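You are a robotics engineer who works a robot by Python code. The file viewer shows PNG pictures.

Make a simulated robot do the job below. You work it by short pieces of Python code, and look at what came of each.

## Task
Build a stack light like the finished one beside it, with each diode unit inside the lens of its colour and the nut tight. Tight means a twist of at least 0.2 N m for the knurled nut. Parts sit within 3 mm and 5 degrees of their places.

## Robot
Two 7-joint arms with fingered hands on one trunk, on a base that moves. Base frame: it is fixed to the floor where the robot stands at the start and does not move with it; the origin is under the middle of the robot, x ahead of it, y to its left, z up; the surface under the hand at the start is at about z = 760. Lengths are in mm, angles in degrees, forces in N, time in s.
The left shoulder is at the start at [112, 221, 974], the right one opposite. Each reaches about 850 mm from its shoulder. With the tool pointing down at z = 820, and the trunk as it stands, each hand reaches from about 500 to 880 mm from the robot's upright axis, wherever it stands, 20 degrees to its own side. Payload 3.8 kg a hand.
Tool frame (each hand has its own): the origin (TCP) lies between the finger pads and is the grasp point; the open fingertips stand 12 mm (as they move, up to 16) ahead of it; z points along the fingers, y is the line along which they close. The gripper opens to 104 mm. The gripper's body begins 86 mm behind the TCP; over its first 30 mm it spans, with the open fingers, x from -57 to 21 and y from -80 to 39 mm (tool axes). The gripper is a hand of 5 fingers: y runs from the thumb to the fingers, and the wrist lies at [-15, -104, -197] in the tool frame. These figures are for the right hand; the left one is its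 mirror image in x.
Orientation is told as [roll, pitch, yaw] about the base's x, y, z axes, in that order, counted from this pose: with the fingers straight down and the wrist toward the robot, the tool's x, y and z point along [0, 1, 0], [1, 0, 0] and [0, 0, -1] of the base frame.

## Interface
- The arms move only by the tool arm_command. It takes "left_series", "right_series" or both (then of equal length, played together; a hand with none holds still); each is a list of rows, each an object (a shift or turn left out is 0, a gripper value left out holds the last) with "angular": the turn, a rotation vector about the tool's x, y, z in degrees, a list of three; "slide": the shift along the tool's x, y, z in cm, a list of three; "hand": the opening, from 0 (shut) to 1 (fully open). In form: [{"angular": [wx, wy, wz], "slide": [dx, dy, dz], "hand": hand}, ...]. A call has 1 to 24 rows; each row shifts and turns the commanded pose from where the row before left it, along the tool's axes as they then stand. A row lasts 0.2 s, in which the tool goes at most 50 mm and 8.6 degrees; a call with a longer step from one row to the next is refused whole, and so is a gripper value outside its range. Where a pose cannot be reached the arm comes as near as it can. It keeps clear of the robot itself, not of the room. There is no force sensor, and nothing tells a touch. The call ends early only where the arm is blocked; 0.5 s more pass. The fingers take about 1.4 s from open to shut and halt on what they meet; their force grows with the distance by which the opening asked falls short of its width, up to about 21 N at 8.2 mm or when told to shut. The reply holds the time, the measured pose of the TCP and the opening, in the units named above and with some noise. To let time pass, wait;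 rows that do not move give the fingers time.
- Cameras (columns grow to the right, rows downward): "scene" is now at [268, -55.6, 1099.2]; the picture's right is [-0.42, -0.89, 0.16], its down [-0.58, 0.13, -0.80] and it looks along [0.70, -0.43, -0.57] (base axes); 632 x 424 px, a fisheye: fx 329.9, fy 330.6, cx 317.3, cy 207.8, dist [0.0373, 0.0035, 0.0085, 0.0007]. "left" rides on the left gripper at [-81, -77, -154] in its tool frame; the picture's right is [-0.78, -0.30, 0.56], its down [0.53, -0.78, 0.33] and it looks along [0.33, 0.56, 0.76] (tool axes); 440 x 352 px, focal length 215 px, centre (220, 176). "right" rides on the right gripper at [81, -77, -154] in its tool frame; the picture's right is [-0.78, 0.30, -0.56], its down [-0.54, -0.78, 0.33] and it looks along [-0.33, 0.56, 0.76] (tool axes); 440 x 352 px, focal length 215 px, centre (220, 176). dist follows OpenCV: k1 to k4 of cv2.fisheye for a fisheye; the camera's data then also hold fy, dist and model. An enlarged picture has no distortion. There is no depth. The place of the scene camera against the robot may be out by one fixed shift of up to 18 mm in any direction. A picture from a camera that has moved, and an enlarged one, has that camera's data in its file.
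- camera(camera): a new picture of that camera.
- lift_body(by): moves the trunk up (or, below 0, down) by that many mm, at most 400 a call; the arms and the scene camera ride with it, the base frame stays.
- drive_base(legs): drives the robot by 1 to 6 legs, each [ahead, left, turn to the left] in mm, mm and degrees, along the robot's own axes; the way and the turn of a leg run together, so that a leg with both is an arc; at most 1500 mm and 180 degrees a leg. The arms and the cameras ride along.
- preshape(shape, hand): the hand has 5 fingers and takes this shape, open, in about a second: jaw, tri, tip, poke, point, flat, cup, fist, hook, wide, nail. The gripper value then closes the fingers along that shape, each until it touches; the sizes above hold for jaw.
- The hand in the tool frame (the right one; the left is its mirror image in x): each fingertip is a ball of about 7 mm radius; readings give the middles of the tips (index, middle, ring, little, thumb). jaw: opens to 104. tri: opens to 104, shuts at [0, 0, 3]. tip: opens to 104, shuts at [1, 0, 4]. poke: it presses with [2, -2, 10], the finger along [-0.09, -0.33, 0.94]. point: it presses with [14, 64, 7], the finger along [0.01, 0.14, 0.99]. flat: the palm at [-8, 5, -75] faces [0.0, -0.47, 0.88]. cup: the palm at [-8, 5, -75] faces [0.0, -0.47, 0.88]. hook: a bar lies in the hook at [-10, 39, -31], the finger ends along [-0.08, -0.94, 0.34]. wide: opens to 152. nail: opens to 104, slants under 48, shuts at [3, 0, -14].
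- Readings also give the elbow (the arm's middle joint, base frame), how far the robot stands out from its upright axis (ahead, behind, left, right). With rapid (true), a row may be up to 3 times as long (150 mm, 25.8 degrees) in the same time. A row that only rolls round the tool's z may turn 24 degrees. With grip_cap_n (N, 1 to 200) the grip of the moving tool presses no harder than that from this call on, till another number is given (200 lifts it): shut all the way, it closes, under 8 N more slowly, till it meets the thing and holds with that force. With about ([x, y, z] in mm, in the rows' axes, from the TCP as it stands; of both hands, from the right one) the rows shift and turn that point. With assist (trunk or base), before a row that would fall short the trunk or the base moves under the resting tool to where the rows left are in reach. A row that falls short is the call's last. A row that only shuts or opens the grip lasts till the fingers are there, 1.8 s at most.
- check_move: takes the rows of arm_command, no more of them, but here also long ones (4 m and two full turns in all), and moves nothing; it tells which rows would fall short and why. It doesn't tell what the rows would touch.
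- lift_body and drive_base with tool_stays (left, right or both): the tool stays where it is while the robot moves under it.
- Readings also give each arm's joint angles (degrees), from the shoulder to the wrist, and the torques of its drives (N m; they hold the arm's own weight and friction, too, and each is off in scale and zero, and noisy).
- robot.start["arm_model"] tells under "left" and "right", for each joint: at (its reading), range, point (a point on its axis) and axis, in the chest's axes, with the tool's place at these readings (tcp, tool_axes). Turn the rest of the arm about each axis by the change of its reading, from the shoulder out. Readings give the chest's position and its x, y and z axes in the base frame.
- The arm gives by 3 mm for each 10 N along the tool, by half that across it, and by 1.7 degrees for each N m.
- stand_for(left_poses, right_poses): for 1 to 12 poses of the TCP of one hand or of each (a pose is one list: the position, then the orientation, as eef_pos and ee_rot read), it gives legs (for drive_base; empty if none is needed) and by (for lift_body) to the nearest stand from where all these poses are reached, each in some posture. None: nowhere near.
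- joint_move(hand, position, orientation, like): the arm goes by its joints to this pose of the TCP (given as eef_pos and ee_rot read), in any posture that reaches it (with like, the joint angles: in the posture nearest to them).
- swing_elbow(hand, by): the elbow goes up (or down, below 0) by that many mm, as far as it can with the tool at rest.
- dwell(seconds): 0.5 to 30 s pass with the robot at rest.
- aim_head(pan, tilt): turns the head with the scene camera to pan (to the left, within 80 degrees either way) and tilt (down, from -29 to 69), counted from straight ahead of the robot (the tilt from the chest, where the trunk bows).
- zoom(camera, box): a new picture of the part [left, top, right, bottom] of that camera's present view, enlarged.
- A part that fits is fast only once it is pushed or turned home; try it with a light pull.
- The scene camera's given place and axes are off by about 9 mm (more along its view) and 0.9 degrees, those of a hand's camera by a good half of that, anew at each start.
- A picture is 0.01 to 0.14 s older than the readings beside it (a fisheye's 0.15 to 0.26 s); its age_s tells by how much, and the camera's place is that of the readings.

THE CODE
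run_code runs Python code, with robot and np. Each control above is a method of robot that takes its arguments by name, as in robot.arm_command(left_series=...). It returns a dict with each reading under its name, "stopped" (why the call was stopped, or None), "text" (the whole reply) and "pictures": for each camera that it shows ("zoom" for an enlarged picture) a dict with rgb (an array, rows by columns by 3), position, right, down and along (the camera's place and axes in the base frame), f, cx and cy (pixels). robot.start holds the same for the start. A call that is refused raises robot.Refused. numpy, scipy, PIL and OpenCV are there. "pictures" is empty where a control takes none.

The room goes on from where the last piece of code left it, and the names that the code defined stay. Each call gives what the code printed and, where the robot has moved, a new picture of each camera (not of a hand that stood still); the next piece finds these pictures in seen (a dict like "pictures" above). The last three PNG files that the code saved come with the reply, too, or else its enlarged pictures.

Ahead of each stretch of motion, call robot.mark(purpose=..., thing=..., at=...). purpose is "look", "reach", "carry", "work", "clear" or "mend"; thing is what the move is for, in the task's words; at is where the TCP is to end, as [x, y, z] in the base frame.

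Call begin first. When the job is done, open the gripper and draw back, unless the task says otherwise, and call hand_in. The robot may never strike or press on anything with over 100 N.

Request:
begin()

```text
The code runs in /workdir/runs/start0.
time_s: 0.0
left_eef_pos: [586.3, 75.1, 1191.7]
left_ee_rot: [0.1, 0.0, 0.0]
left_opening: 103.9
left_shape: jaw
left_fingertips: [[-5.0, 57.4, 2.7], [10.5, 59.4, 4.2], [28.2, 60.0, -0.3], [43.5, 57.5, -19.6], [-0.8, -58.7, 1.9]]
left_joint angles: [141.0, 11.6, -53.0, 58.2, 63.2, -115.2, 38.2]
left_joint torques: [10.7, 0.82, 5.28, -0.13, -0.45, 0.65, -0.06]
left_elbow: [356.1, 255.7, 1136.2]
right_eef_pos: [450.2, -390.9, 1180.7]
right_ee_rot: [0.0, 0.1, 0.0]
right_opening: 103.6
right_shape: jaw
right_fingertips: [[6.4, 57.8, 3.1], [-11.2, 59.2, 3.4], [-28.0, 58.6, 0.2], [-43.2, 56.9, -19.2], [0.6, -59.0, 1.9]]
right_joint angles: [162.4, 65.9, -78.3, 83.7, 93.4, -115.2, 19.1]
right_joint torques: [7.64, -8.06, 3.86, -0.76, -0.19, 0.75, 0.0]
right_elbow: [197.9, -475.9, 1094.4]
trunk travel left (down, up): [-79.0, 377.0]
robot x, y, heading: [-0.1, -1.6, 0.2]
stands out: [663.0, 316.0, 337.0, 539.0]
chest position: [75.0, 0.5, 988.4]
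chest axes: [[0.9322, 0.0, -0.3619], [0.0, 1.0, 0.0001], [0.3619, -0.0001, 0.9322]]
head pan, tilt: [-26.8, 16.3]
at 0 s; pictures: scene, right, left
```

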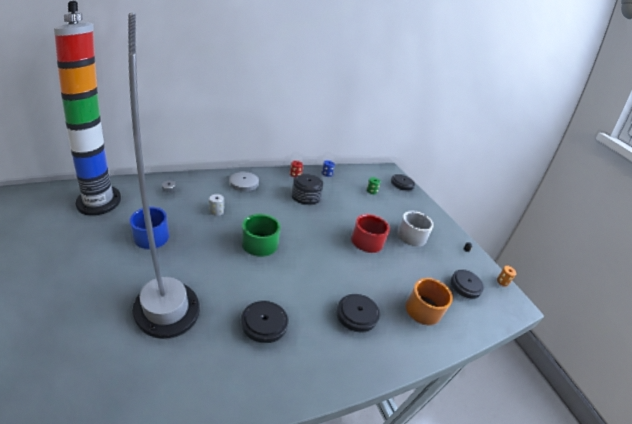

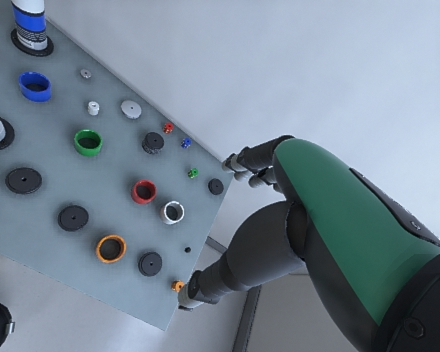

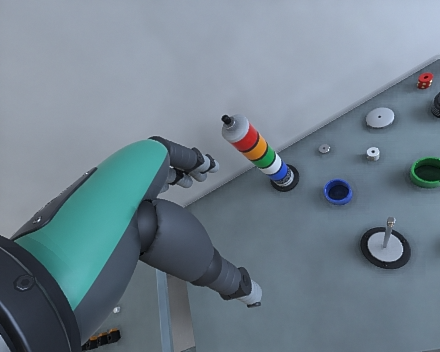

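```python
import json
print(robot.start.keys())
for k,v in robot.start['pictures'].items():
    print(k,{a:b for a,b in v.items() if a!='rgb'})
print(robot.start['arm_model'])
from PIL import Image
def save(p,name):
    Image.fromarray(np.asarray(p['rgb']).astype(np.uint8)).save(name)
Z={}
for n,b in dict(a=[20,0,180,120],b=[30,110,190,230],c=[110,230,270,350]).items():
    r=robot.zoom(camera='scene',box=b)
    Z[n]=r['pictures']['zoom']
    print({a:b for a,b in Z[n].items() if a!='rgb'},Z[n]['rgb'].shape)
    save(Z[n],f'z{n}.png')
```

```text
dict_keys(['stopped', 'text', 'time_s', 'left_eef_pos', 'left_ee_rot', 'left_opening', 'left_shape', 'left_fingertips', 'left_joint angles', 'left_joint torques', 'left_elbow', 'right_eef_pos', 'right_ee_rot', 'right_opening', 'right_shape', 'right_fingertips', 'right_joint angles', 'right_joint torques', 'right_elbow', 'trunk travel left (down, up)', 'robot x, y, heading', 'stands out', 'chest position', 'chest axes', 'head pan, tilt', 'pictures', 'arm_model'])
scene {'position': array([ 268. ,  -55.6, 1099.2]), 'right': array([-0.4206, -0.8924,  0.1632]), 'down': array([-0.5811,  0.1269, -0.8039]), 'along': array([ 0.6967, -0.433 , -0.5719]), 'f': 329.9, 'cx': 317.3, 'cy': 207.8, 'fy': 330.6, 'dist': array([0.0373, 0.0035, 0.0085, 0.0007]), 'model': 'fisheye', 'age_s': 0.236}
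right {'position': array([ 373.4, -310.8, 1334.9]), 'right': array([ 0.2975, -0.7765,  0.5554]), 'down': array([-0.7774, -0.5347, -0.3311]), 'along': array([ 0.5542, -0.3334, -0.7628]), 'f': 214.9, 'cx': 220.0, 'cy': 176.0, 'age_s': 0.047}
left {'position': array([ 509.5,   -6.5, 1345.1]), 'right': array([-0.2954, -0.7766, -0.5565]), 'down': array([-0.7773,  0.534 , -0.3327]), 'along': array([ 0.5554,  0.3343, -0.7614]), 'f': 214.9, 'cx': 220.0, 'cy': 176.0, 'age_s': 0.029}
{'left': {'at': [141.0, 11.56, -53.05, 58.19, 63.2, -115.17, 38.2], 'range': [[-66.0, 170.0], [-23.0, 147.0], [-147.0, 147.0], [2.0, 144.0], [-164.0, 164.0], [-115.0, 115.0], [-172.0, 172.0]], 'point': [[39.6, 152.2, 0.1], [39.6, 221.2, 0.1], [93.6, 238.7, 66.9], [208.7, 256.6, 237.4], [231.3, 215.1, 335.7], [234.2, 90.3, 520.5], [281.0, 90.3, 491.5]], 'axis': [[0.0, -1.0, 0.0001], [-0.7774, 0.0001, 0.629], [-0.6162, -0.2005, -0.7616], [0.697, -0.589, -0.4089], [-0.0132, 0.5596, -0.8287], [-0.3256, -0.786, -0.5256], [-0.85, 0.0, 0.5267]], 'slides': [False, False, False, False, False, False, False], 'tcp': [403.0, 75.3, 374.4], 'tool_axes': [[-0.0001, 1.0, -0.0001], [0.9322, 0.0001, 0.3619], [0.3619, 0.0, -0.9322]]}, 'right': {'at': [162.4, 65.87, -78.26, 83.68, 93.44, -115.17, 19.15], 'range': [[-66.0, 170.0], [-23.0, 147.0], [-147.0, 147.0], [2.0, 144.0], [-164.0, 164.0], [-115.0, 115.0], [-172.0, 172.0]], 'point': [[39.6, -152.0, 0.2], [39.6, -221.0, 0.2], [50.4, -301.0, 34.3], [77.9, -475.7, 141.0], [90.6, -472.6, 249.2], [110.5, -406.3, 461.3], [157.2, -406.3, 432.3]], 'axis': [[0.0, -1.0, 0.0001], [0.9533, -0.0001, -0.3021], [0.1235, -0.9126, 0.3897], [-0.9894, -0.0831, 0.1188], [0.0891, 0.2974, 0.9506], [0.1735, -0.9444, 0.2792], [0.8498, 0.0003, -0.5272]], 'slides': [False, False, False, False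, False, False, False], 'tcp': [279.1, -391.2, 315.1], 'tool_axes': [[-0.0006, 1.0, -0.0004], [0.9324, 0.0007, 0.3614], [0.3614, -0.0002, -0.9324]]}}
{'position': array([ 268. ,  -55.6, 1099.2]), 'right': array([-0.4206, -0.8924,  0.1632]), 'down': array([-0.5811,  0.1269, -0.8039]), 'along': array([ 0.6967, -0.433 , -0.5719]), 'f': 665.7, 'cx': 930.4, 'cy': 735.6, 'age_s': 0.236} (632, 632, 3)
{'position': array([ 268. ,  -55.6, 1099.2]), 'right': array([-0.4206, -0.8924,  0.1632]), 'down': array([-0.5811,  0.1269, -0.8039]), 'along': array([ 0.6967, -0.433 , -0.5719]), 'f': 832.6, 'cx': 968.5, 'cy': 444.3, 'age_s': 0.236} (632, 632, 3)
{'position': array([ 268. ,  -55.6, 1099.2]), 'right': array([-0.4206, -0.8924,  0.1632]), 'down': array([-0.5811,  0.1269, -0.8039]), 'along': array([ 0.6967, -0.433 , -0.5719]), 'f': 1026.5, 'cx': 780.0, 'cy': 14.2, 'age_s': 0.236} (632, 632, 3)
at 0 s; pictures: za.png, zb.png, zc.png
```

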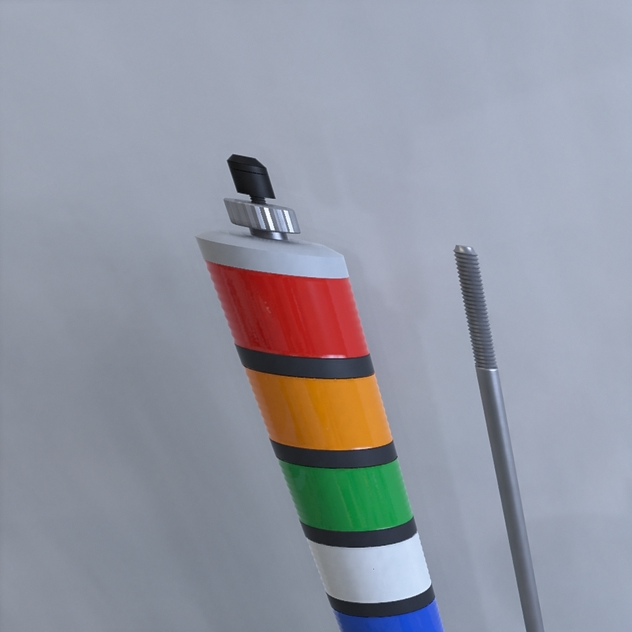

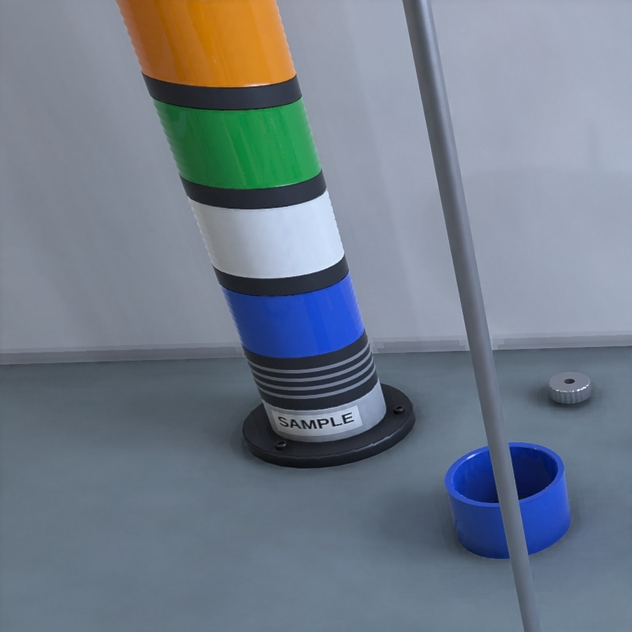

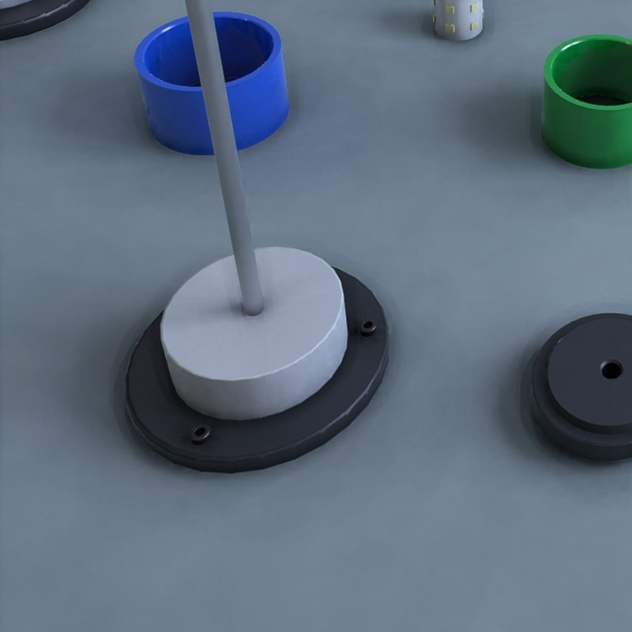

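```python
for n,b in dict(d=[200,140,340,260],e=[340,150,460,270],f=[400,220,530,340]).items():
    r=robot.zoom(camera='scene',box=b)
    Z[n]=r['pictures']['zoom']
    print({a:b for a,b in Z[n].items() if a in ('f','cx','cy')},Z[n]['rgb'].shape)
    save(Z[n],f'z{n}.png')
```

```text
{'f': 1423.1, 'cx': 532.6, 'cy': 351.8} (632, 632, 3)
{'f': 1602.1, 'cx': -110.4, 'cy': 304.0} (632, 632, 3)
{'f': 1209.0, 'cx': -309.1, 'cy': 1.2} (632, 632, 3)
at 0 s; pictures: zd.png, ze.png, zf.png
```

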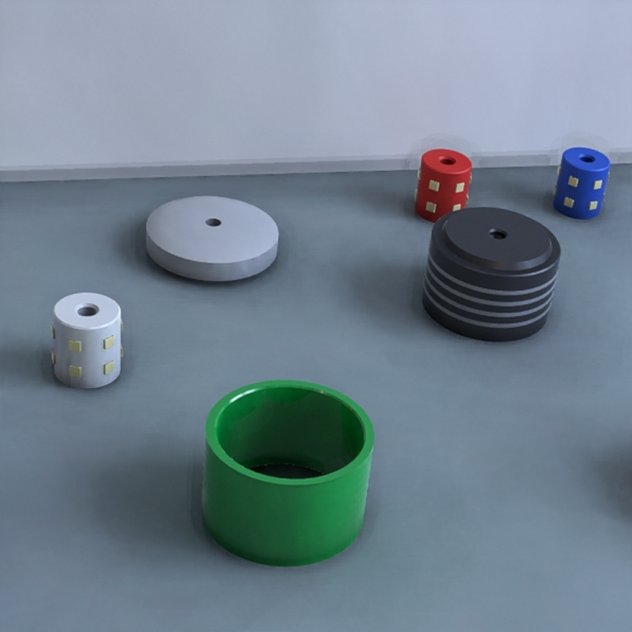

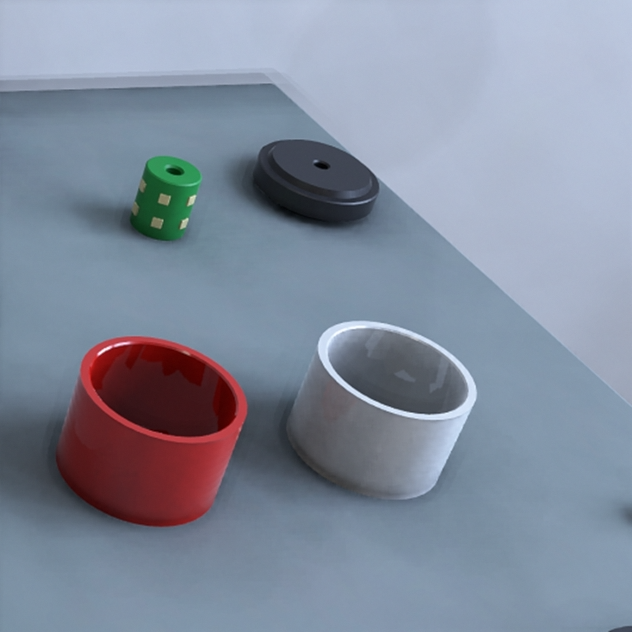

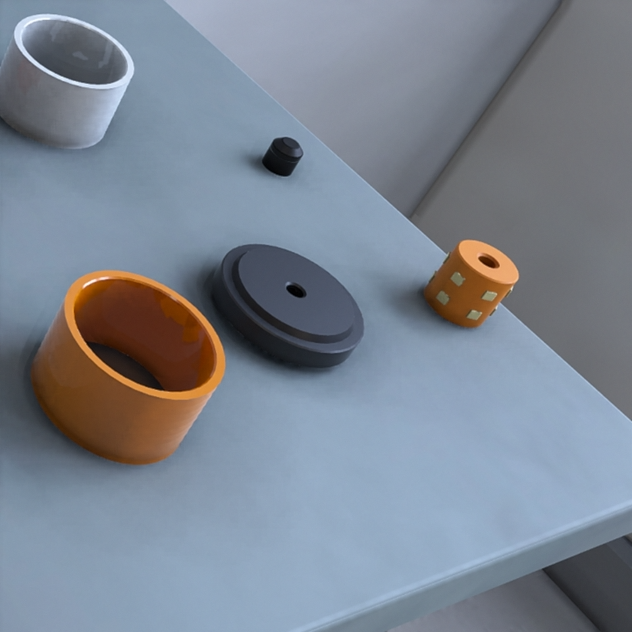

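```python
import time
for n,(c,b) in dict(g=('right',[90,190,210,310]),h=('right',[110,90,230,210]),i=('left',[310,130,440,280])).items():
    r=robot.zoom(camera=c,box=b)
    Z[n]=r['pictures']['zoom']
    print({a:b for a,b in Z[n].items() if a!='rgb'},Z[n]['rgb'].shape)
    save(Z[n],f'z{n}.png')
```

```text
{'position': array([ 373.4, -310.8, 1334.9]), 'right': array([ 0.2975, -0.7765,  0.5554]), 'down': array([-0.7774, -0.5347, -0.3311]), 'along': array([ 0.5542, -0.3334, -0.7628]), 'f': 630.3, 'cx': 425.3, 'cy': -41.1, 'age_s': 0.047} (352, 440, 3)
{'position': array([ 373.4, -310.8, 1334.9]), 'right': array([ 0.2975, -0.7765,  0.5554]), 'down': array([-0.7774, -0.5347, -0.3311]), 'along': array([ 0.5542, -0.3334, -0.7628]), 'f': 630.3, 'cx': 366.7, 'cy': 252.3, 'age_s': 0.047} (352, 440, 3)
{'position': array([ 509.5,   -6.5, 1345.1]), 'right': array([-0.2954, -0.7766, -0.5565]), 'down': array([-0.7773,  0.534 , -0.3327]), 'along': array([ 0.5554,  0.3343, -0.7614]), 'f': 504.3, 'cx': -76.3, 'cy': 107.9, 'age_s': 0.029} (352, 440, 3)
at 0 s; pictures: zg.png, zh.png, zi.png
```

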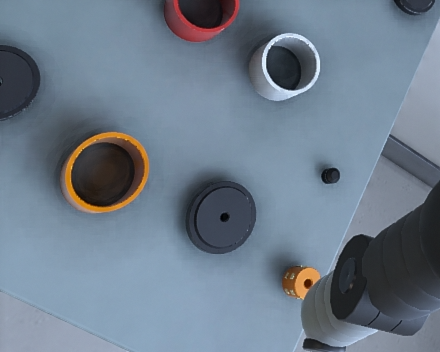

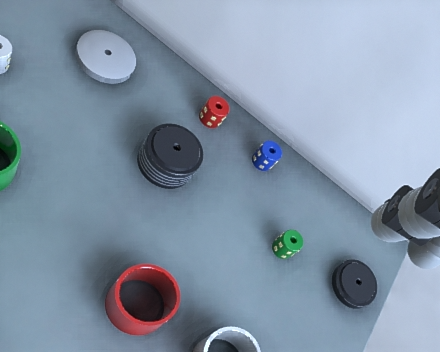

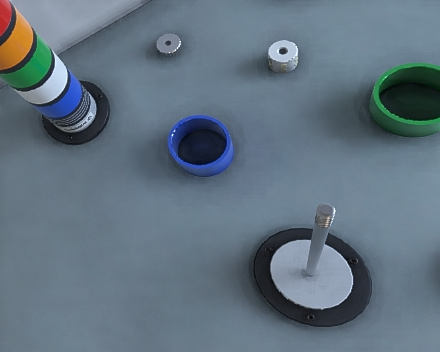

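```python
import cv2
from scipy.spatial.transform import Rotation as Rot
from scipy.optimize import least_squares
np.set_printoptions(precision=2,suppress=True,linewidth=160)
def camR(p):
    R=np.array([p['right'],p['down'],p['along']],float).T
    u,s,vt=np.linalg.svd(R); return u@vt
def raycam(p,u,v):
    if p.get('model')=='fisheye':
        x=(u-p['cx'])/p['f']; y=(v-p['cy'])/p['fy']; td=np.hypot(x,y); t=td; k=p['dist']
        for _ in range(20): t=td/(1+k[0]*t**2+k[1]*t**4+k[2]*t**6+k[3]*t**8)
        d=np.array([np.sin(t)*x/td,np.sin(t)*y/td,np.cos(t)])
    else:
        d=np.array([(u-p['cx'])/p['f'],(v-p['cy'])/p['f'],1.]); d/=np.linalg.norm(d)
    return d
def ray(p,u,v): return np.array(p['position'],float),camR(p)@raycam(p,u,v)
def proj(p,P):
    P=np.asarray(P,float); q=(P-p['position'])@camR(p)
    if p.get('model')=='fisheye':
        r=np.hypot(q[...,0],q[...,1]); t=np.arctan2(r,q[...,2]); k=p['dist']
        td=t*(1+k[0]*t**2+k[1]*t**4+k[2]*t**6+k[3]*t**8)
        return np.stack([p['cx']+p['f']*td*q[...,0]/r,p['cy']+p['fy']*td*q[...,1]/r],-1)
    return np.stack([p['cx']+p['f']*q[...,0]/q[...,2],p['cy']+p['f']*q[...,1]/q[...,2]],-1)
def tri(rays):
    A=np.zeros((3,3));b=np.zeros(3)
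    for o,d in rays:
        M=np.eye(3)-np.outer(d,d);A+=M;b+=M@o
    P=np.linalg.solve(A,b)
    return P,[float(np.linalg.norm((np.eye(3)-np.outer(d,d))@(P-o))) for o,d in rays]
def atz(r,z):
    o,d=r; return o+d*(z-o[2])/d[2]
S0=robot.start['pictures']
px={ # scene,right,left
'nut':((169,184),(86,73),(324,148)),
'dW':((216,197),(94,105),(373,151)),
'cap':((244,178),(132,107),(380,117)),
'dR':((297,163),(169,125),(427,76)),
'dB':((329,163),(188,141),None),
'dG':((375,179),(195,172),None),
'dO':((510,269),(179,286),None),
'buz':((309,180),(154,140),None),
'discA':((265,317),(24,179),None),
'discB':((359,309),(73,217),None),
'discC':((468,281),(151,264),None),
'discD':((403,179),(217,186),None),
'tip':((468,244),(187,250),None),
'lB':((148,217),(35,81),(338,190)),
'lG':((261,223),(88,139),(427,169)),
'lR':((372,223),(145,189),None),
'lW':((418,218),(174,211),None),
'lO':((432,292),(111,247),None),
'rodtop':((132,14),None,(391,219)),
'rodbot':((162,292),None,(385,246)),
'stop':((72,3),None,(225,119)),
}
P0={}
for k,v in px.items():
    rs=[ray(S0[c],*q) for c,q in zip(('scene','right','left'),v) if q]
    P0[k],e=tri(rs); print(k,P0[k],np.round(e,1))
```

```text
nut [814.93 -67.7  761.58] [4.6 4.6 4.8]
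dW [ 731.09 -143.41  778.17] [4.9 4.  5.3]
cap [ 806.95 -212.15  763.03] [4.9 6.3 4.9]
dR [ 823.61 -329.34  778.02] [5.4 5.6 5.2]
dB [ 827.28 -406.49  766.33] [3.3 3.3]
dG [ 736.74 -471.57  772.58] [2.4 2.4]
dO [ 423.09 -557.96  778.61] [3.8 3.8]
buz [ 742.68 -316.39  783.27] [3.6 3.6]
discA [ 492.74 -147.59  758.46] [4.5 4.5]
discB [ 465.18 -267.72  761.09] [5.1 5.1]
discC [ 445.07 -474.17  759.02] [3.6 3.6]
discD [ 749.98 -568.02  755.32] [2.4 2.4]
tip [ 515.25 -549.87  759.49] [2.3 2.3]
lB [686.2  -29.51 789.93] [6.4 6.  6.5]
lG [ 636.69 -190.51  786.56] [3.  3.2 3.2]
lR [ 596.95 -366.38  784.25] [4.2 4.2]
lW [ 584.04 -461.22  786.22] [3. 3.]
lO [ 438.87 -368.09  784.54] [4.7 4.7]
rodtop [ 543.52  -39.87 1080.35] [3.4 3.4]
rodbot [541.31 -39.02 780.81] [5.9 5.9]
stop [ 797.16   63.52 1082.91] [3.4 3.4]
at 0 s; pictures: none, as the robot has not moved
```

```python
def zoom_at(cam,base,P,half):
    u,v=proj(base,P) if len(P)==3 else P
    H,W=base['rgb'].shape[:2]
    hw=half; hh=half if cam=='scene' else half*0.8
    u=min(max(u,hw),W-hw); v=min(max(v,hh),H-hh)
    return robot.zoom(camera=cam,box=[int(round(u-hw)),int(round(v-hh)),int(round(u+hw)),int(round(v+hh))])['pictures']['zoom']
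ZZ={}
for k,v in px.items():
    for c,q in zip(('scene','right','left'),v):
        if q: ZZ[k,c]=zoom_at(c,S0[c],q,40 if c=='scene' else 30)
def montage(ims,cols,name,size=None):
    ims=[np.asarray(i).astype(np.uint8) for i in ims]
    if size: ims=[cv2.resize(i,size,interpolation=cv2.INTER_AREA) for i in ims]
    h=max(i.shape[0] for i in ims);w=max(i.shape[1] for i in ims)
    rows=(len(ims)+cols-1)//cols
    M=np.zeros((rows*h,cols*w,3),np.uint8)
    for n,i in enumerate(ims): M[n//cols*h:n//cols*h+i.shape[0],n%cols*w:n%cols*w+i.shape[1]]=i
    Image.fromarray(M).save(name)
montage([ZZ[k,'scene']['rgb'] for k in ['nut','dW','cap','buz']],2,'m1.png')
montage([ZZ[k,'scene']['rgb'] for k in ['discA','tip','rodtop','stop']],2,'m2.png')
montage([ZZ[k,'left']['rgb'] for k in ['nut','dW','cap','rodtop','rodbot','stop']],3,'m3.png')
```

```text
at 0 s; pictures: m1.png, m2.png, m3.png
```

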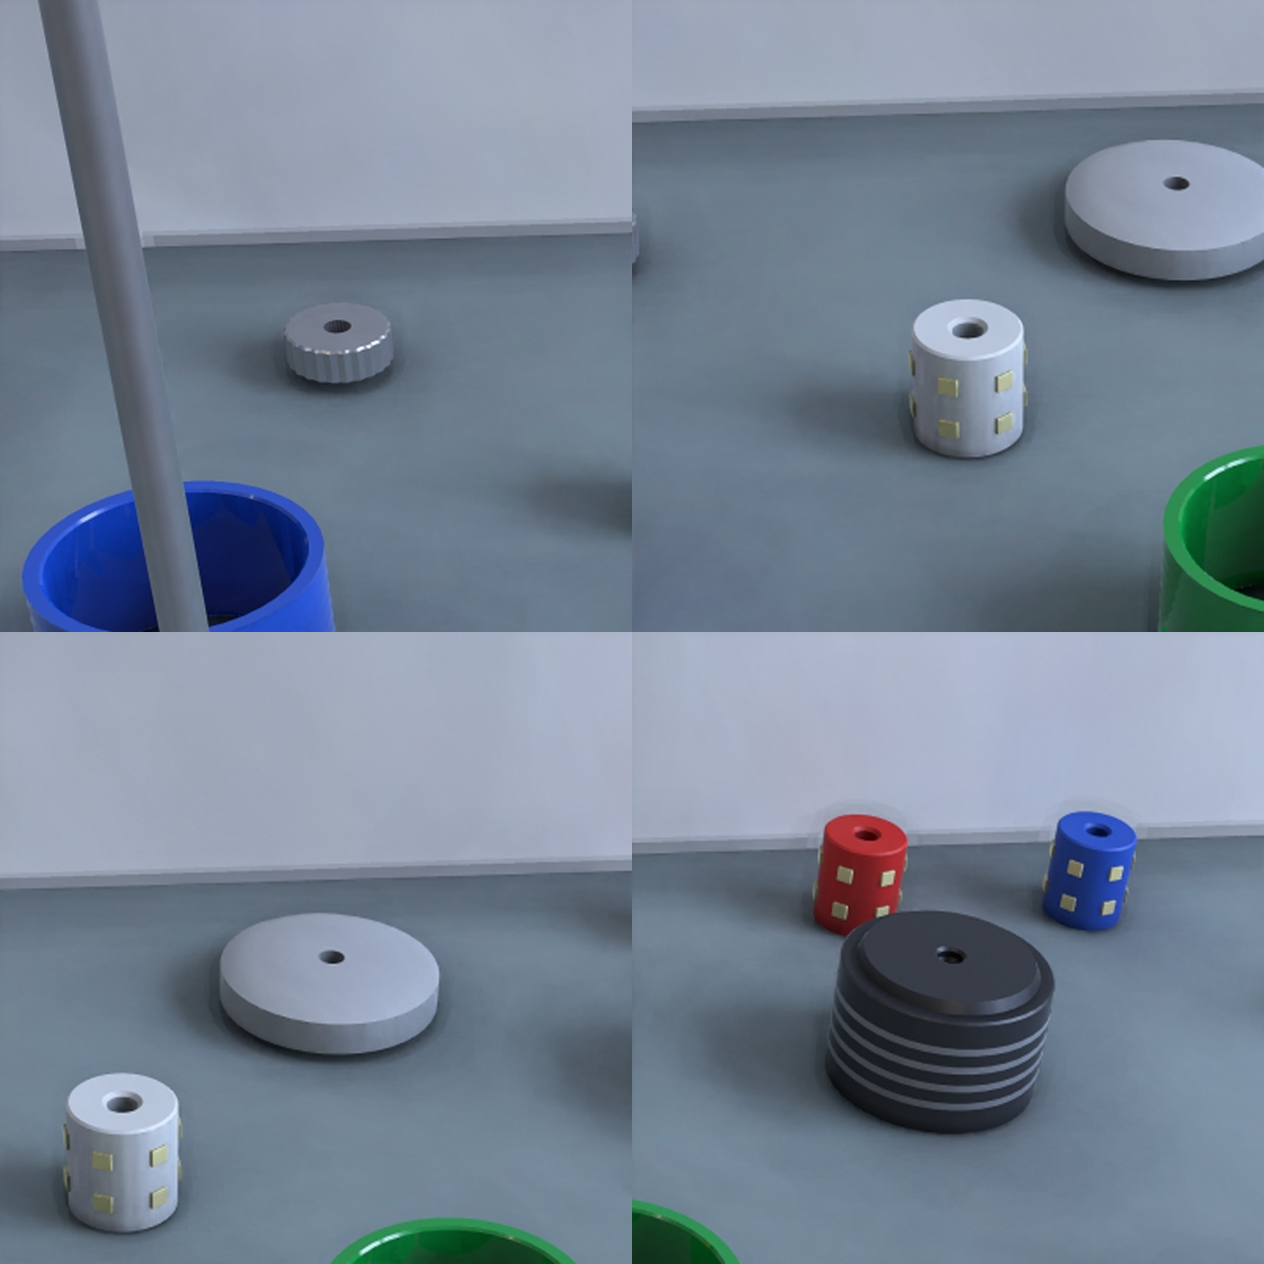

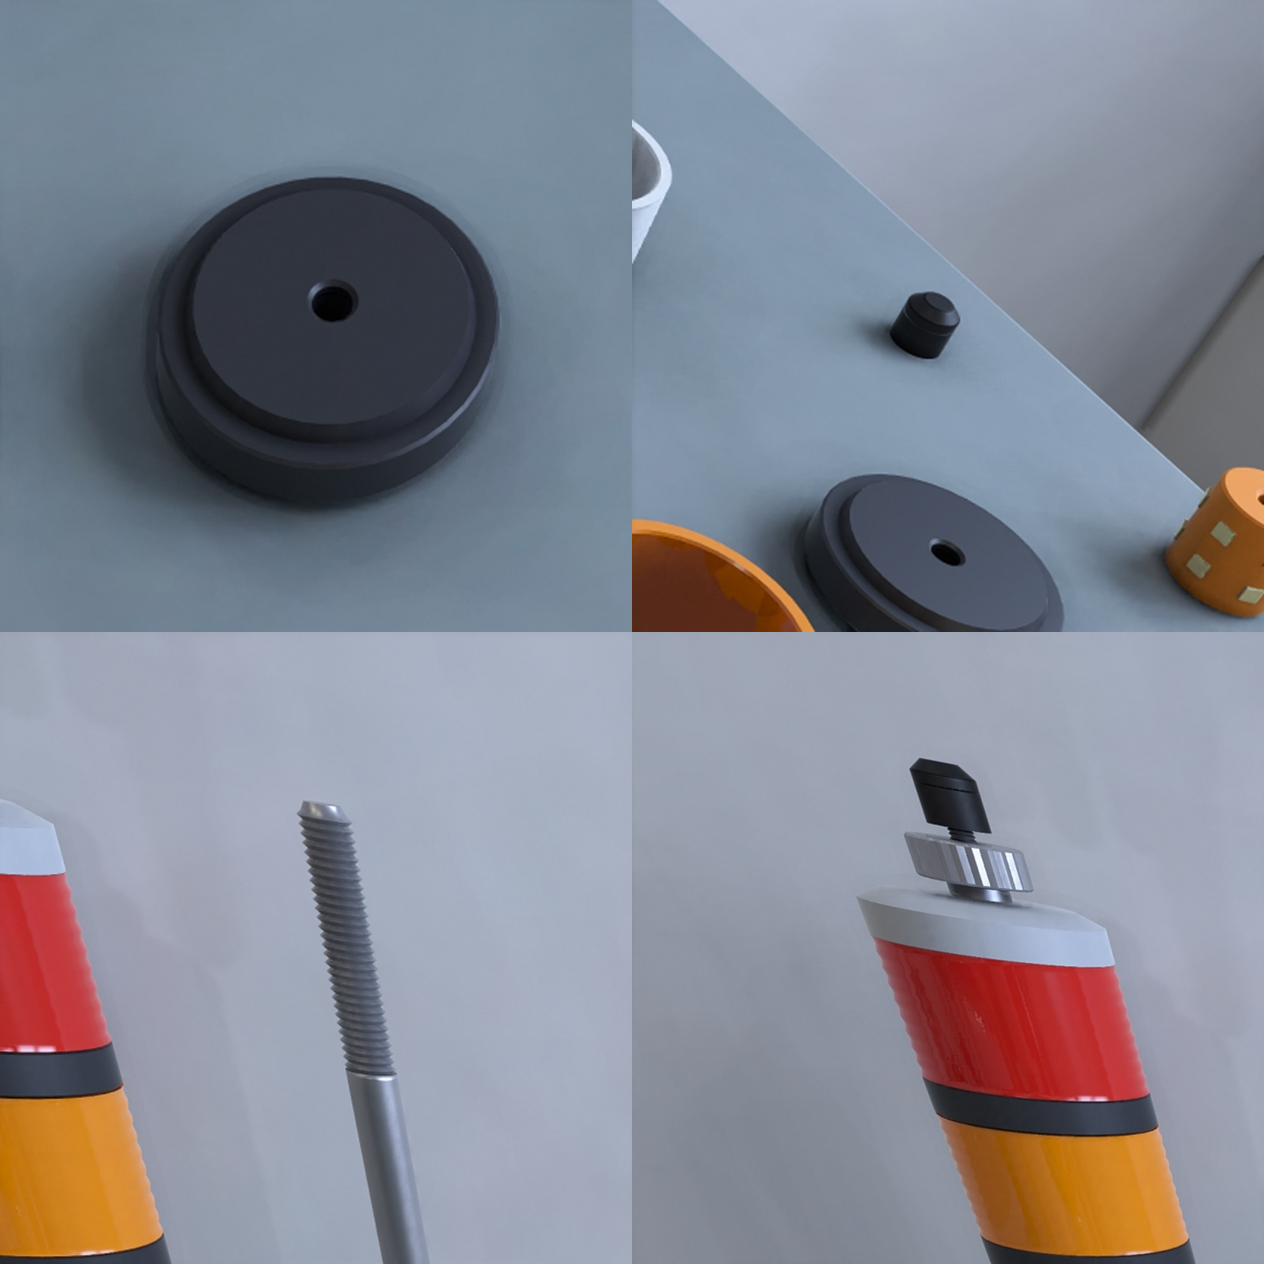

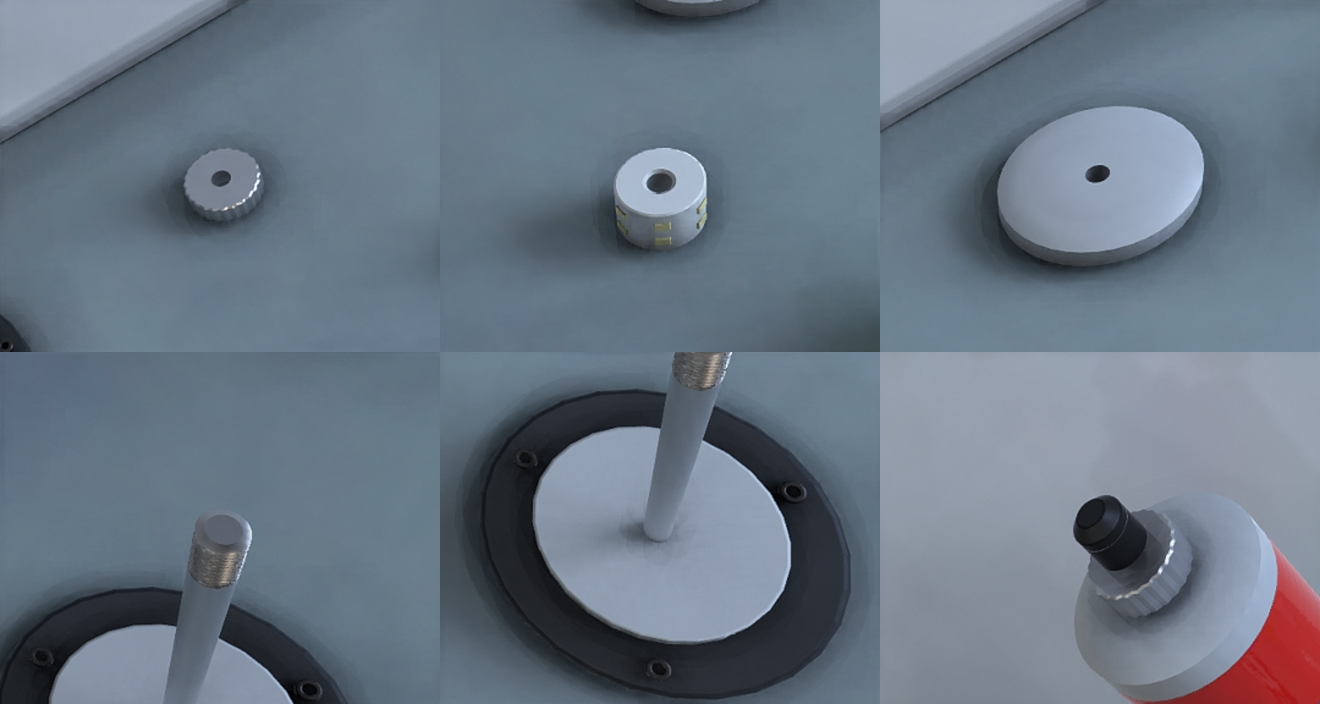

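```python
montage([ZZ[k,'scene']['rgb'] for k in ['dG','dO','discB','discC']],2,'m1.png')
montage([ZZ[k,'scene']['rgb'] for k in ['discD','rodbot','lB','lO']],2,'m2.png')
montage([ZZ[k,'right']['rgb'] for k in ['nut','dW','cap','dR','dB','dG','dO','buz','discA','discB','discC','discD']],3,'m3.png')
```

```text
at 0 s; pictures: m1.png, m2.png, m3.png
```

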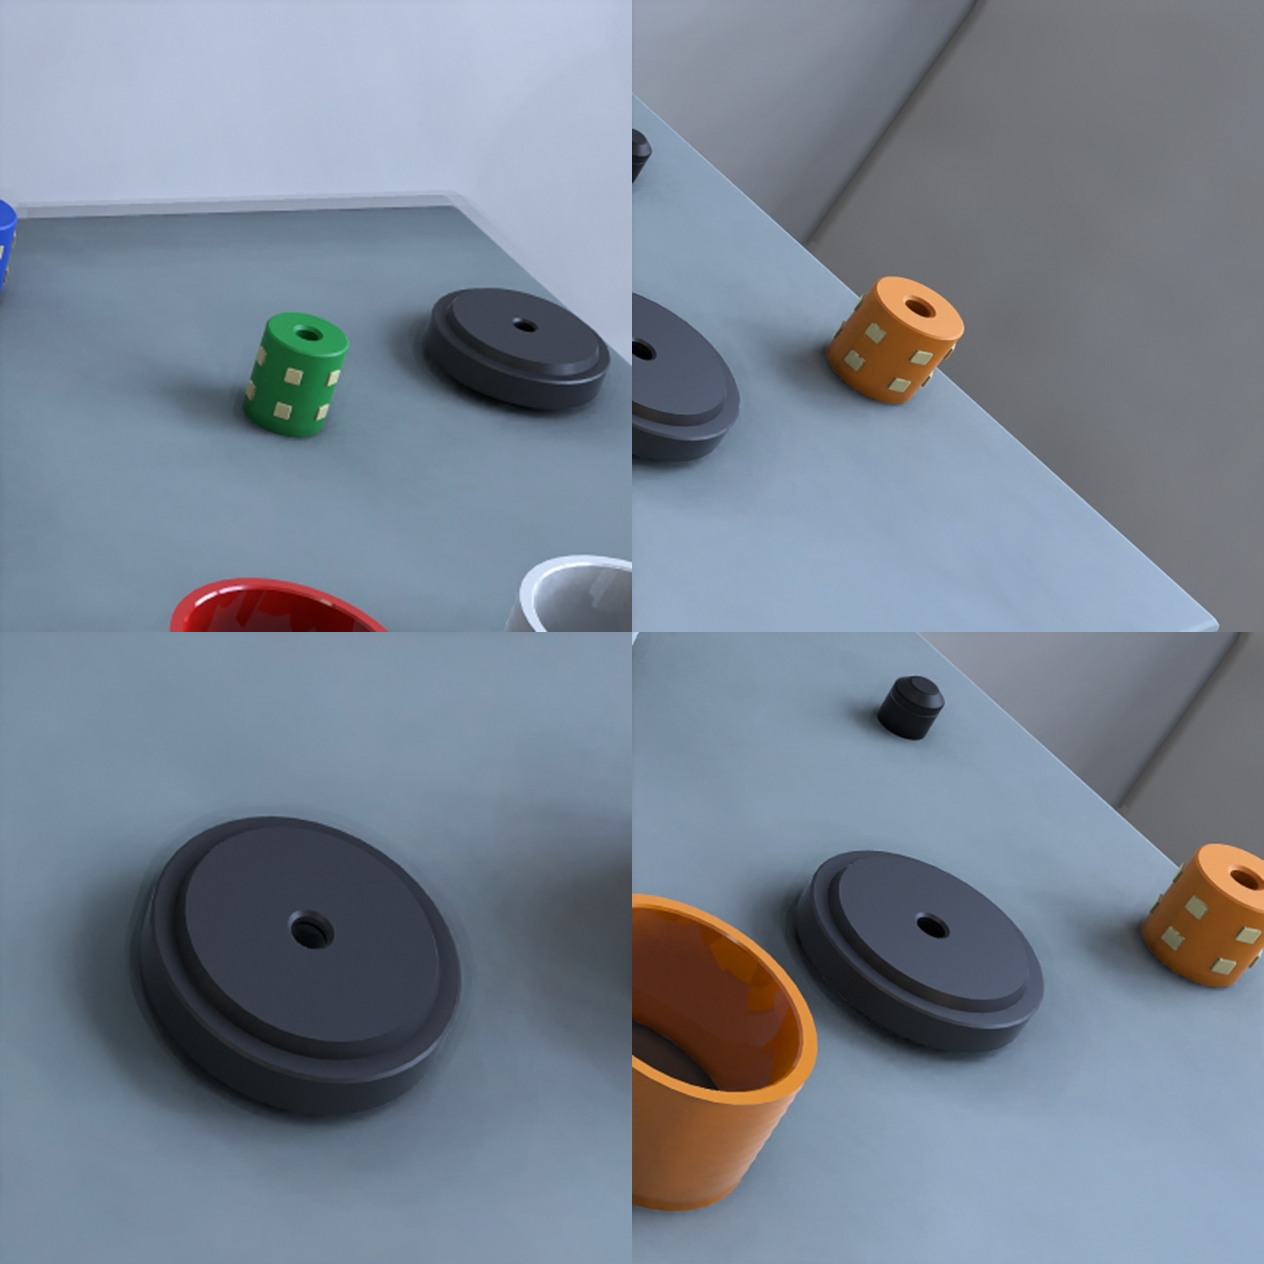

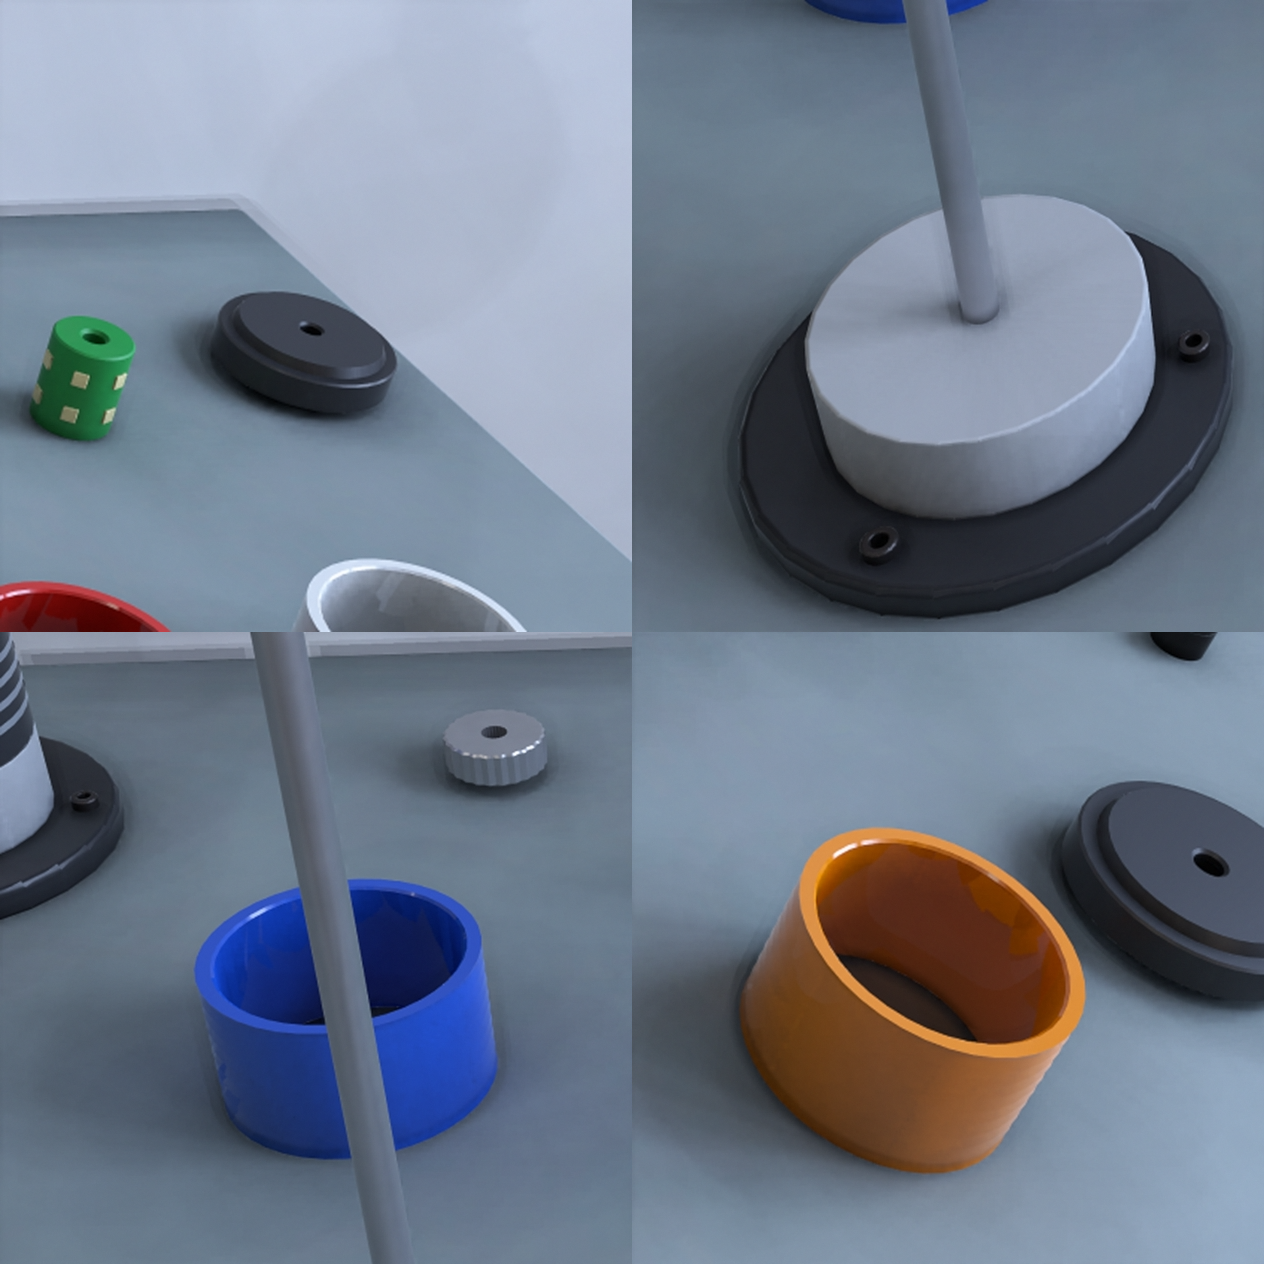

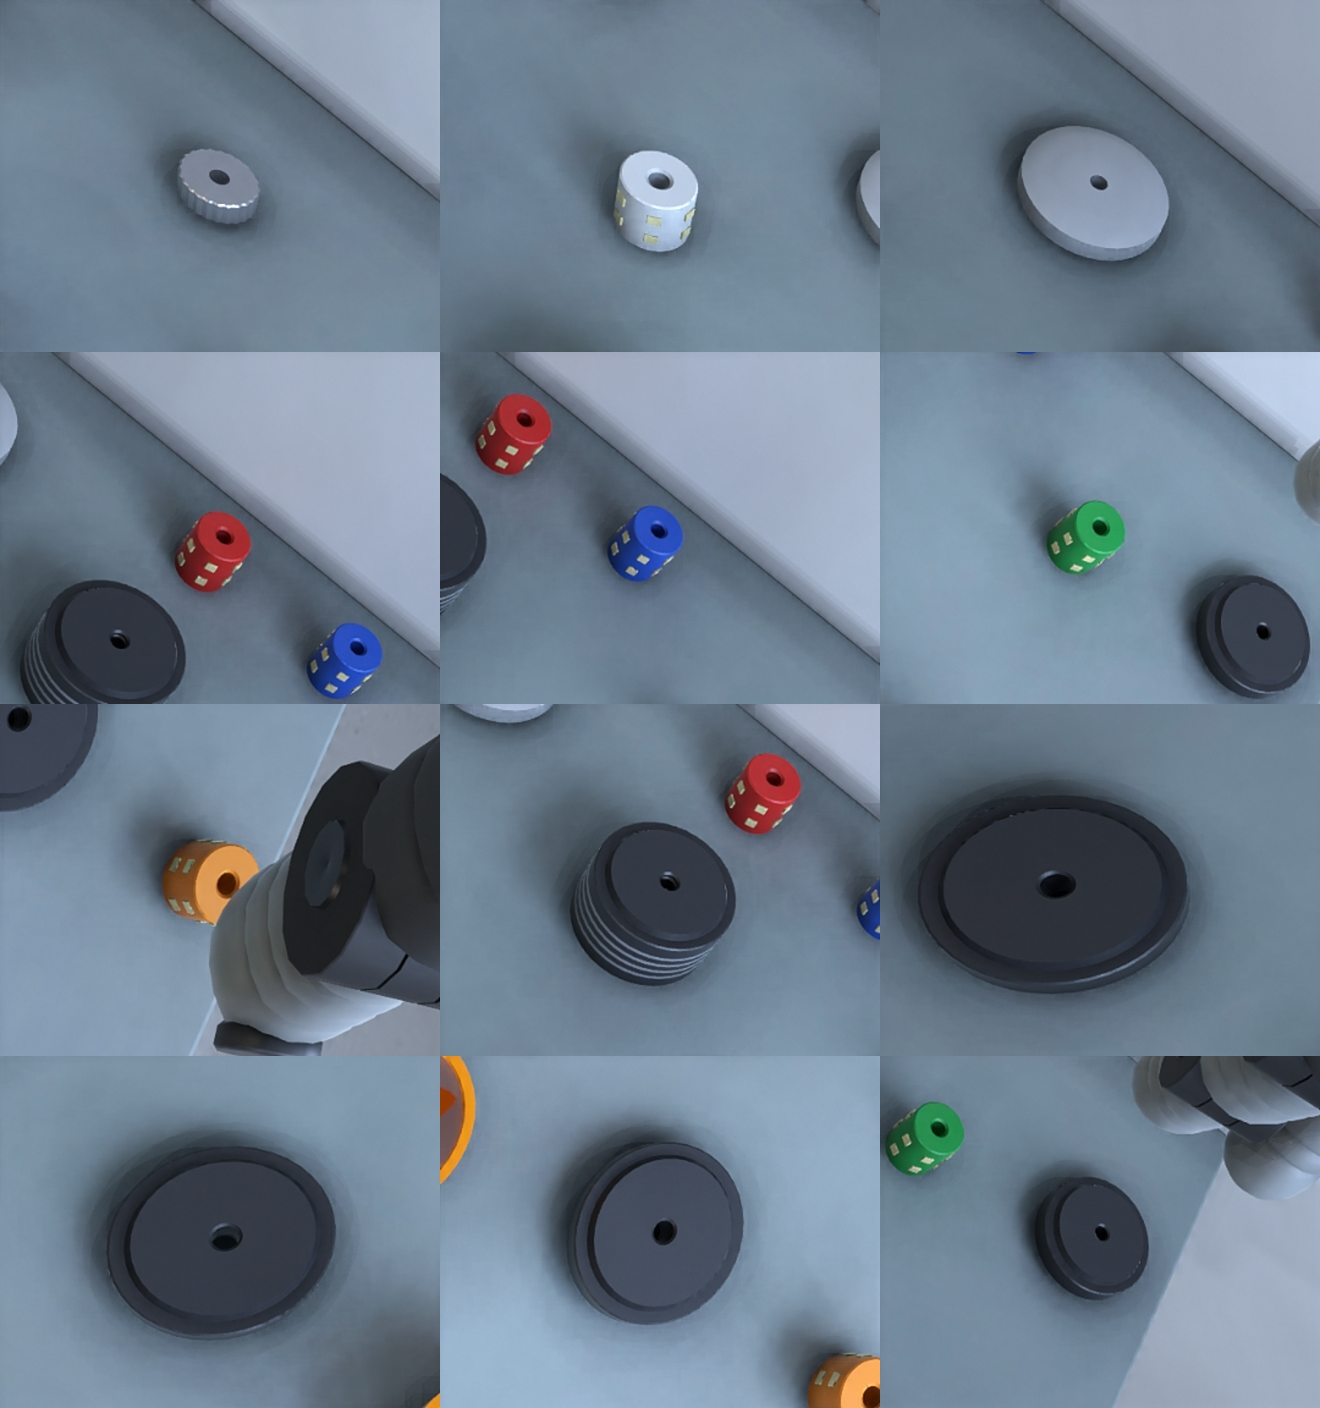

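```python
OBS=[] # (name, cam, pic(meta), u, v, sigma_px)
def meta(p): return {k:v for k,v in p.items() if k!='rgb'}
def addobs(name,cam,p,u,v,s=1.0): OBS.append((name,cam,meta(p),u,v,s))
for n,zk,u,v in [('nut','nut',337,326),('dW','dW',336,328),('cap','cap',331.5,325),('buz','buz',319,323),('dR','buz',235,202),('dB','buz',466,198),('discA','discA',332.5,300),('rodtop','rodtop',322,171),('dG','dG',308,333),('dO','dO',287.5,307),('discB','discB',311.5,297.5),('discC','discC',301,293),('discD','discD',312,328),('rodbot','rodbot',347,307)]:
    addobs(n,'scene',ZZ[zk,'scene'],u,v,1.5)
for n,u,v in [('nut',219,177),('dW',220.5,180),('cap',219,182.5),('dR',225,185),('dB',219,177),('dG',221,175),('dO',228,180),('buz',230,177),('discA',176,180),('discB',226,181),('discC',225,176),('discD',222.5,176)]:
    addobs(n,'right',ZZ[n,'right'],u,v,1.0)
for n,u,v in [('nut',221,178),('dW',220,181),('cap',218,173.5),('rodtop',224,176),('rodbot',218,178)]:
    addobs(n,'left',ZZ[n,'left'],u,v,1.0)
CAL={c:np.zeros(6) for c in ('scene','right','left')}
def corr(p,cam,cal=None):
    c=(cal or CAL)[cam]; R=camR(p); q=dict(p)
    q['position']=np.asarray(p['position'],float)+R@c[:3]
    R2=R@Rot.from_rotvec(np.radians(c[3:])).as_matrix()
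    q['right'],q['down'],q['along']=R2.T
    return q
PT={k:v.copy() for k,v in P0.items()}
def bundle(extra=None,verbose=True):
    names=sorted({o[0] for o in OBS}); cams=list(CAL)
    x0=np.concatenate([CAL[c] for c in cams]+[PT[n] for n in names])
    def unpack(x):
        return {c:x[6*i:6*i+6] for i,c in enumerate(cams)},{n:x[18+3*i:21+3*i] for i,n in enumerate(names)}
    def f(x):
        cal,pt=unpack(x); r=[]
        for n,c,p,u,v,s in OBS: r+=list((proj(corr(p,c,cal),pt[n])-[u,v])/s)
        for c in cams:
            r+=list(cal[c][:3]/(8 if c=='scene' else 3))+list(cal[c][3:]/(0.6 if c=='scene' else 0.35))
        for g in (['dW','dR','dB','dG','dO'],['discA','discB','discC','discD']):
            m=np.mean([pt[n][2] for n in g]); r+=[(pt[n][2]-m)/0.1 for n in g]
        r+=list((pt['rodtop']-pt['rodbot'])[:2]/0.3)
        if extra: r+=extra(cal,pt)
        return np.array(r)
    s=least_squares(f,x0); cal,pt=unpack(s.x); CAL.update(cal); PT.update(pt)
    C=np.linalg.inv(s.jac.T@s.jac); sd=np.sqrt(np.diag(C)); sc,sp=unpack(sd)
    if verbose:
        print('cost',s.cost,'n',len(s.fun)-len(x0))
        for c in cams: print(c,cal[c],sc[c])
        for n in names: print(n,pt[n],sp[n])
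        print(np.round(s.fun[:2*len(OBS)],1))
bundle()
```

```text
cost 6.641502994379024 n 31
scene [-1.24 -8.19  9.21  0.67  0.29 -0.14] [2.4  4.04 2.35 0.11 0.2  0.14]
right [ 0.41  0.81  2.15  0.23 -0.15 -0.19] [2.65 2.65 2.27 0.21 0.2  0.2 ]
left [-1.72  2.38 -1.78  0.54 -0.03  0.22] [2.74 2.4  2.4  0.14 0.1  0.19]
buz [ 736.3  -316.06  800.71] [4.54 3.39 6.85]
cap [ 798.74 -212.29  778.84] [5.15 2.87 7.12]
dB [ 809.6  -398.51  791.5 ] [5.44 4.26 6.94]
dG [ 728.3  -463.52  791.5 ] [4.63 4.84 6.93]
dO [ 427.47 -553.82  791.5 ] [2.82 5.76 6.93]
dR [ 815.88 -327.35  791.49] [5.43 3.62 6.93]
dW [ 724.78 -145.06  791.49] [4.31 2.54 6.93]
discA [ 490.65 -152.04  780.16] [2.49 2.28 7.02]
discB [ 466.32 -269.23  780.16] [2.45 2.78 7.01]
discC [ 448.03 -468.19  780.16] [2.68 4.71 7.02]
discD [ 737.92 -555.09  780.16] [4.91 5.89 7.02]
nut [806.09 -71.03 777.85] [5.26 2.79 7.22]
rodbot [542.21 -41.56 794.58] [2.67 2.55 6.8 ]
rodtop [ 542.29  -41.62 1084.92] [2.64 2.51 3.72]
[-0.2 -0.   0.2  0.2 -0.1  0.  -0.3 -0.3  0.3  0.1 -0.5 -0.2 -0.1 -0.  -0.1  0.   0.1  0.2  0.1  0.2 -0.2 -0.2  0.4  0.4 -0.2 -0.2  0.5 -0.1  0.3 -0.2 -0.3
 -0.5 -0.2  0.2 -0.1 -0.3  0.1  0.5  0.  -0.2  0.1 -0.1  0.   0.4  0.   0.1 -0.   0.3  0.  -0.5 -0.   0.2  0.2  0.3  0.2 -0.2 -0.  -0.3  0.   0.1 -0.4  0.1]
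at 0 s; pictures: none, as the robot has not moved
```

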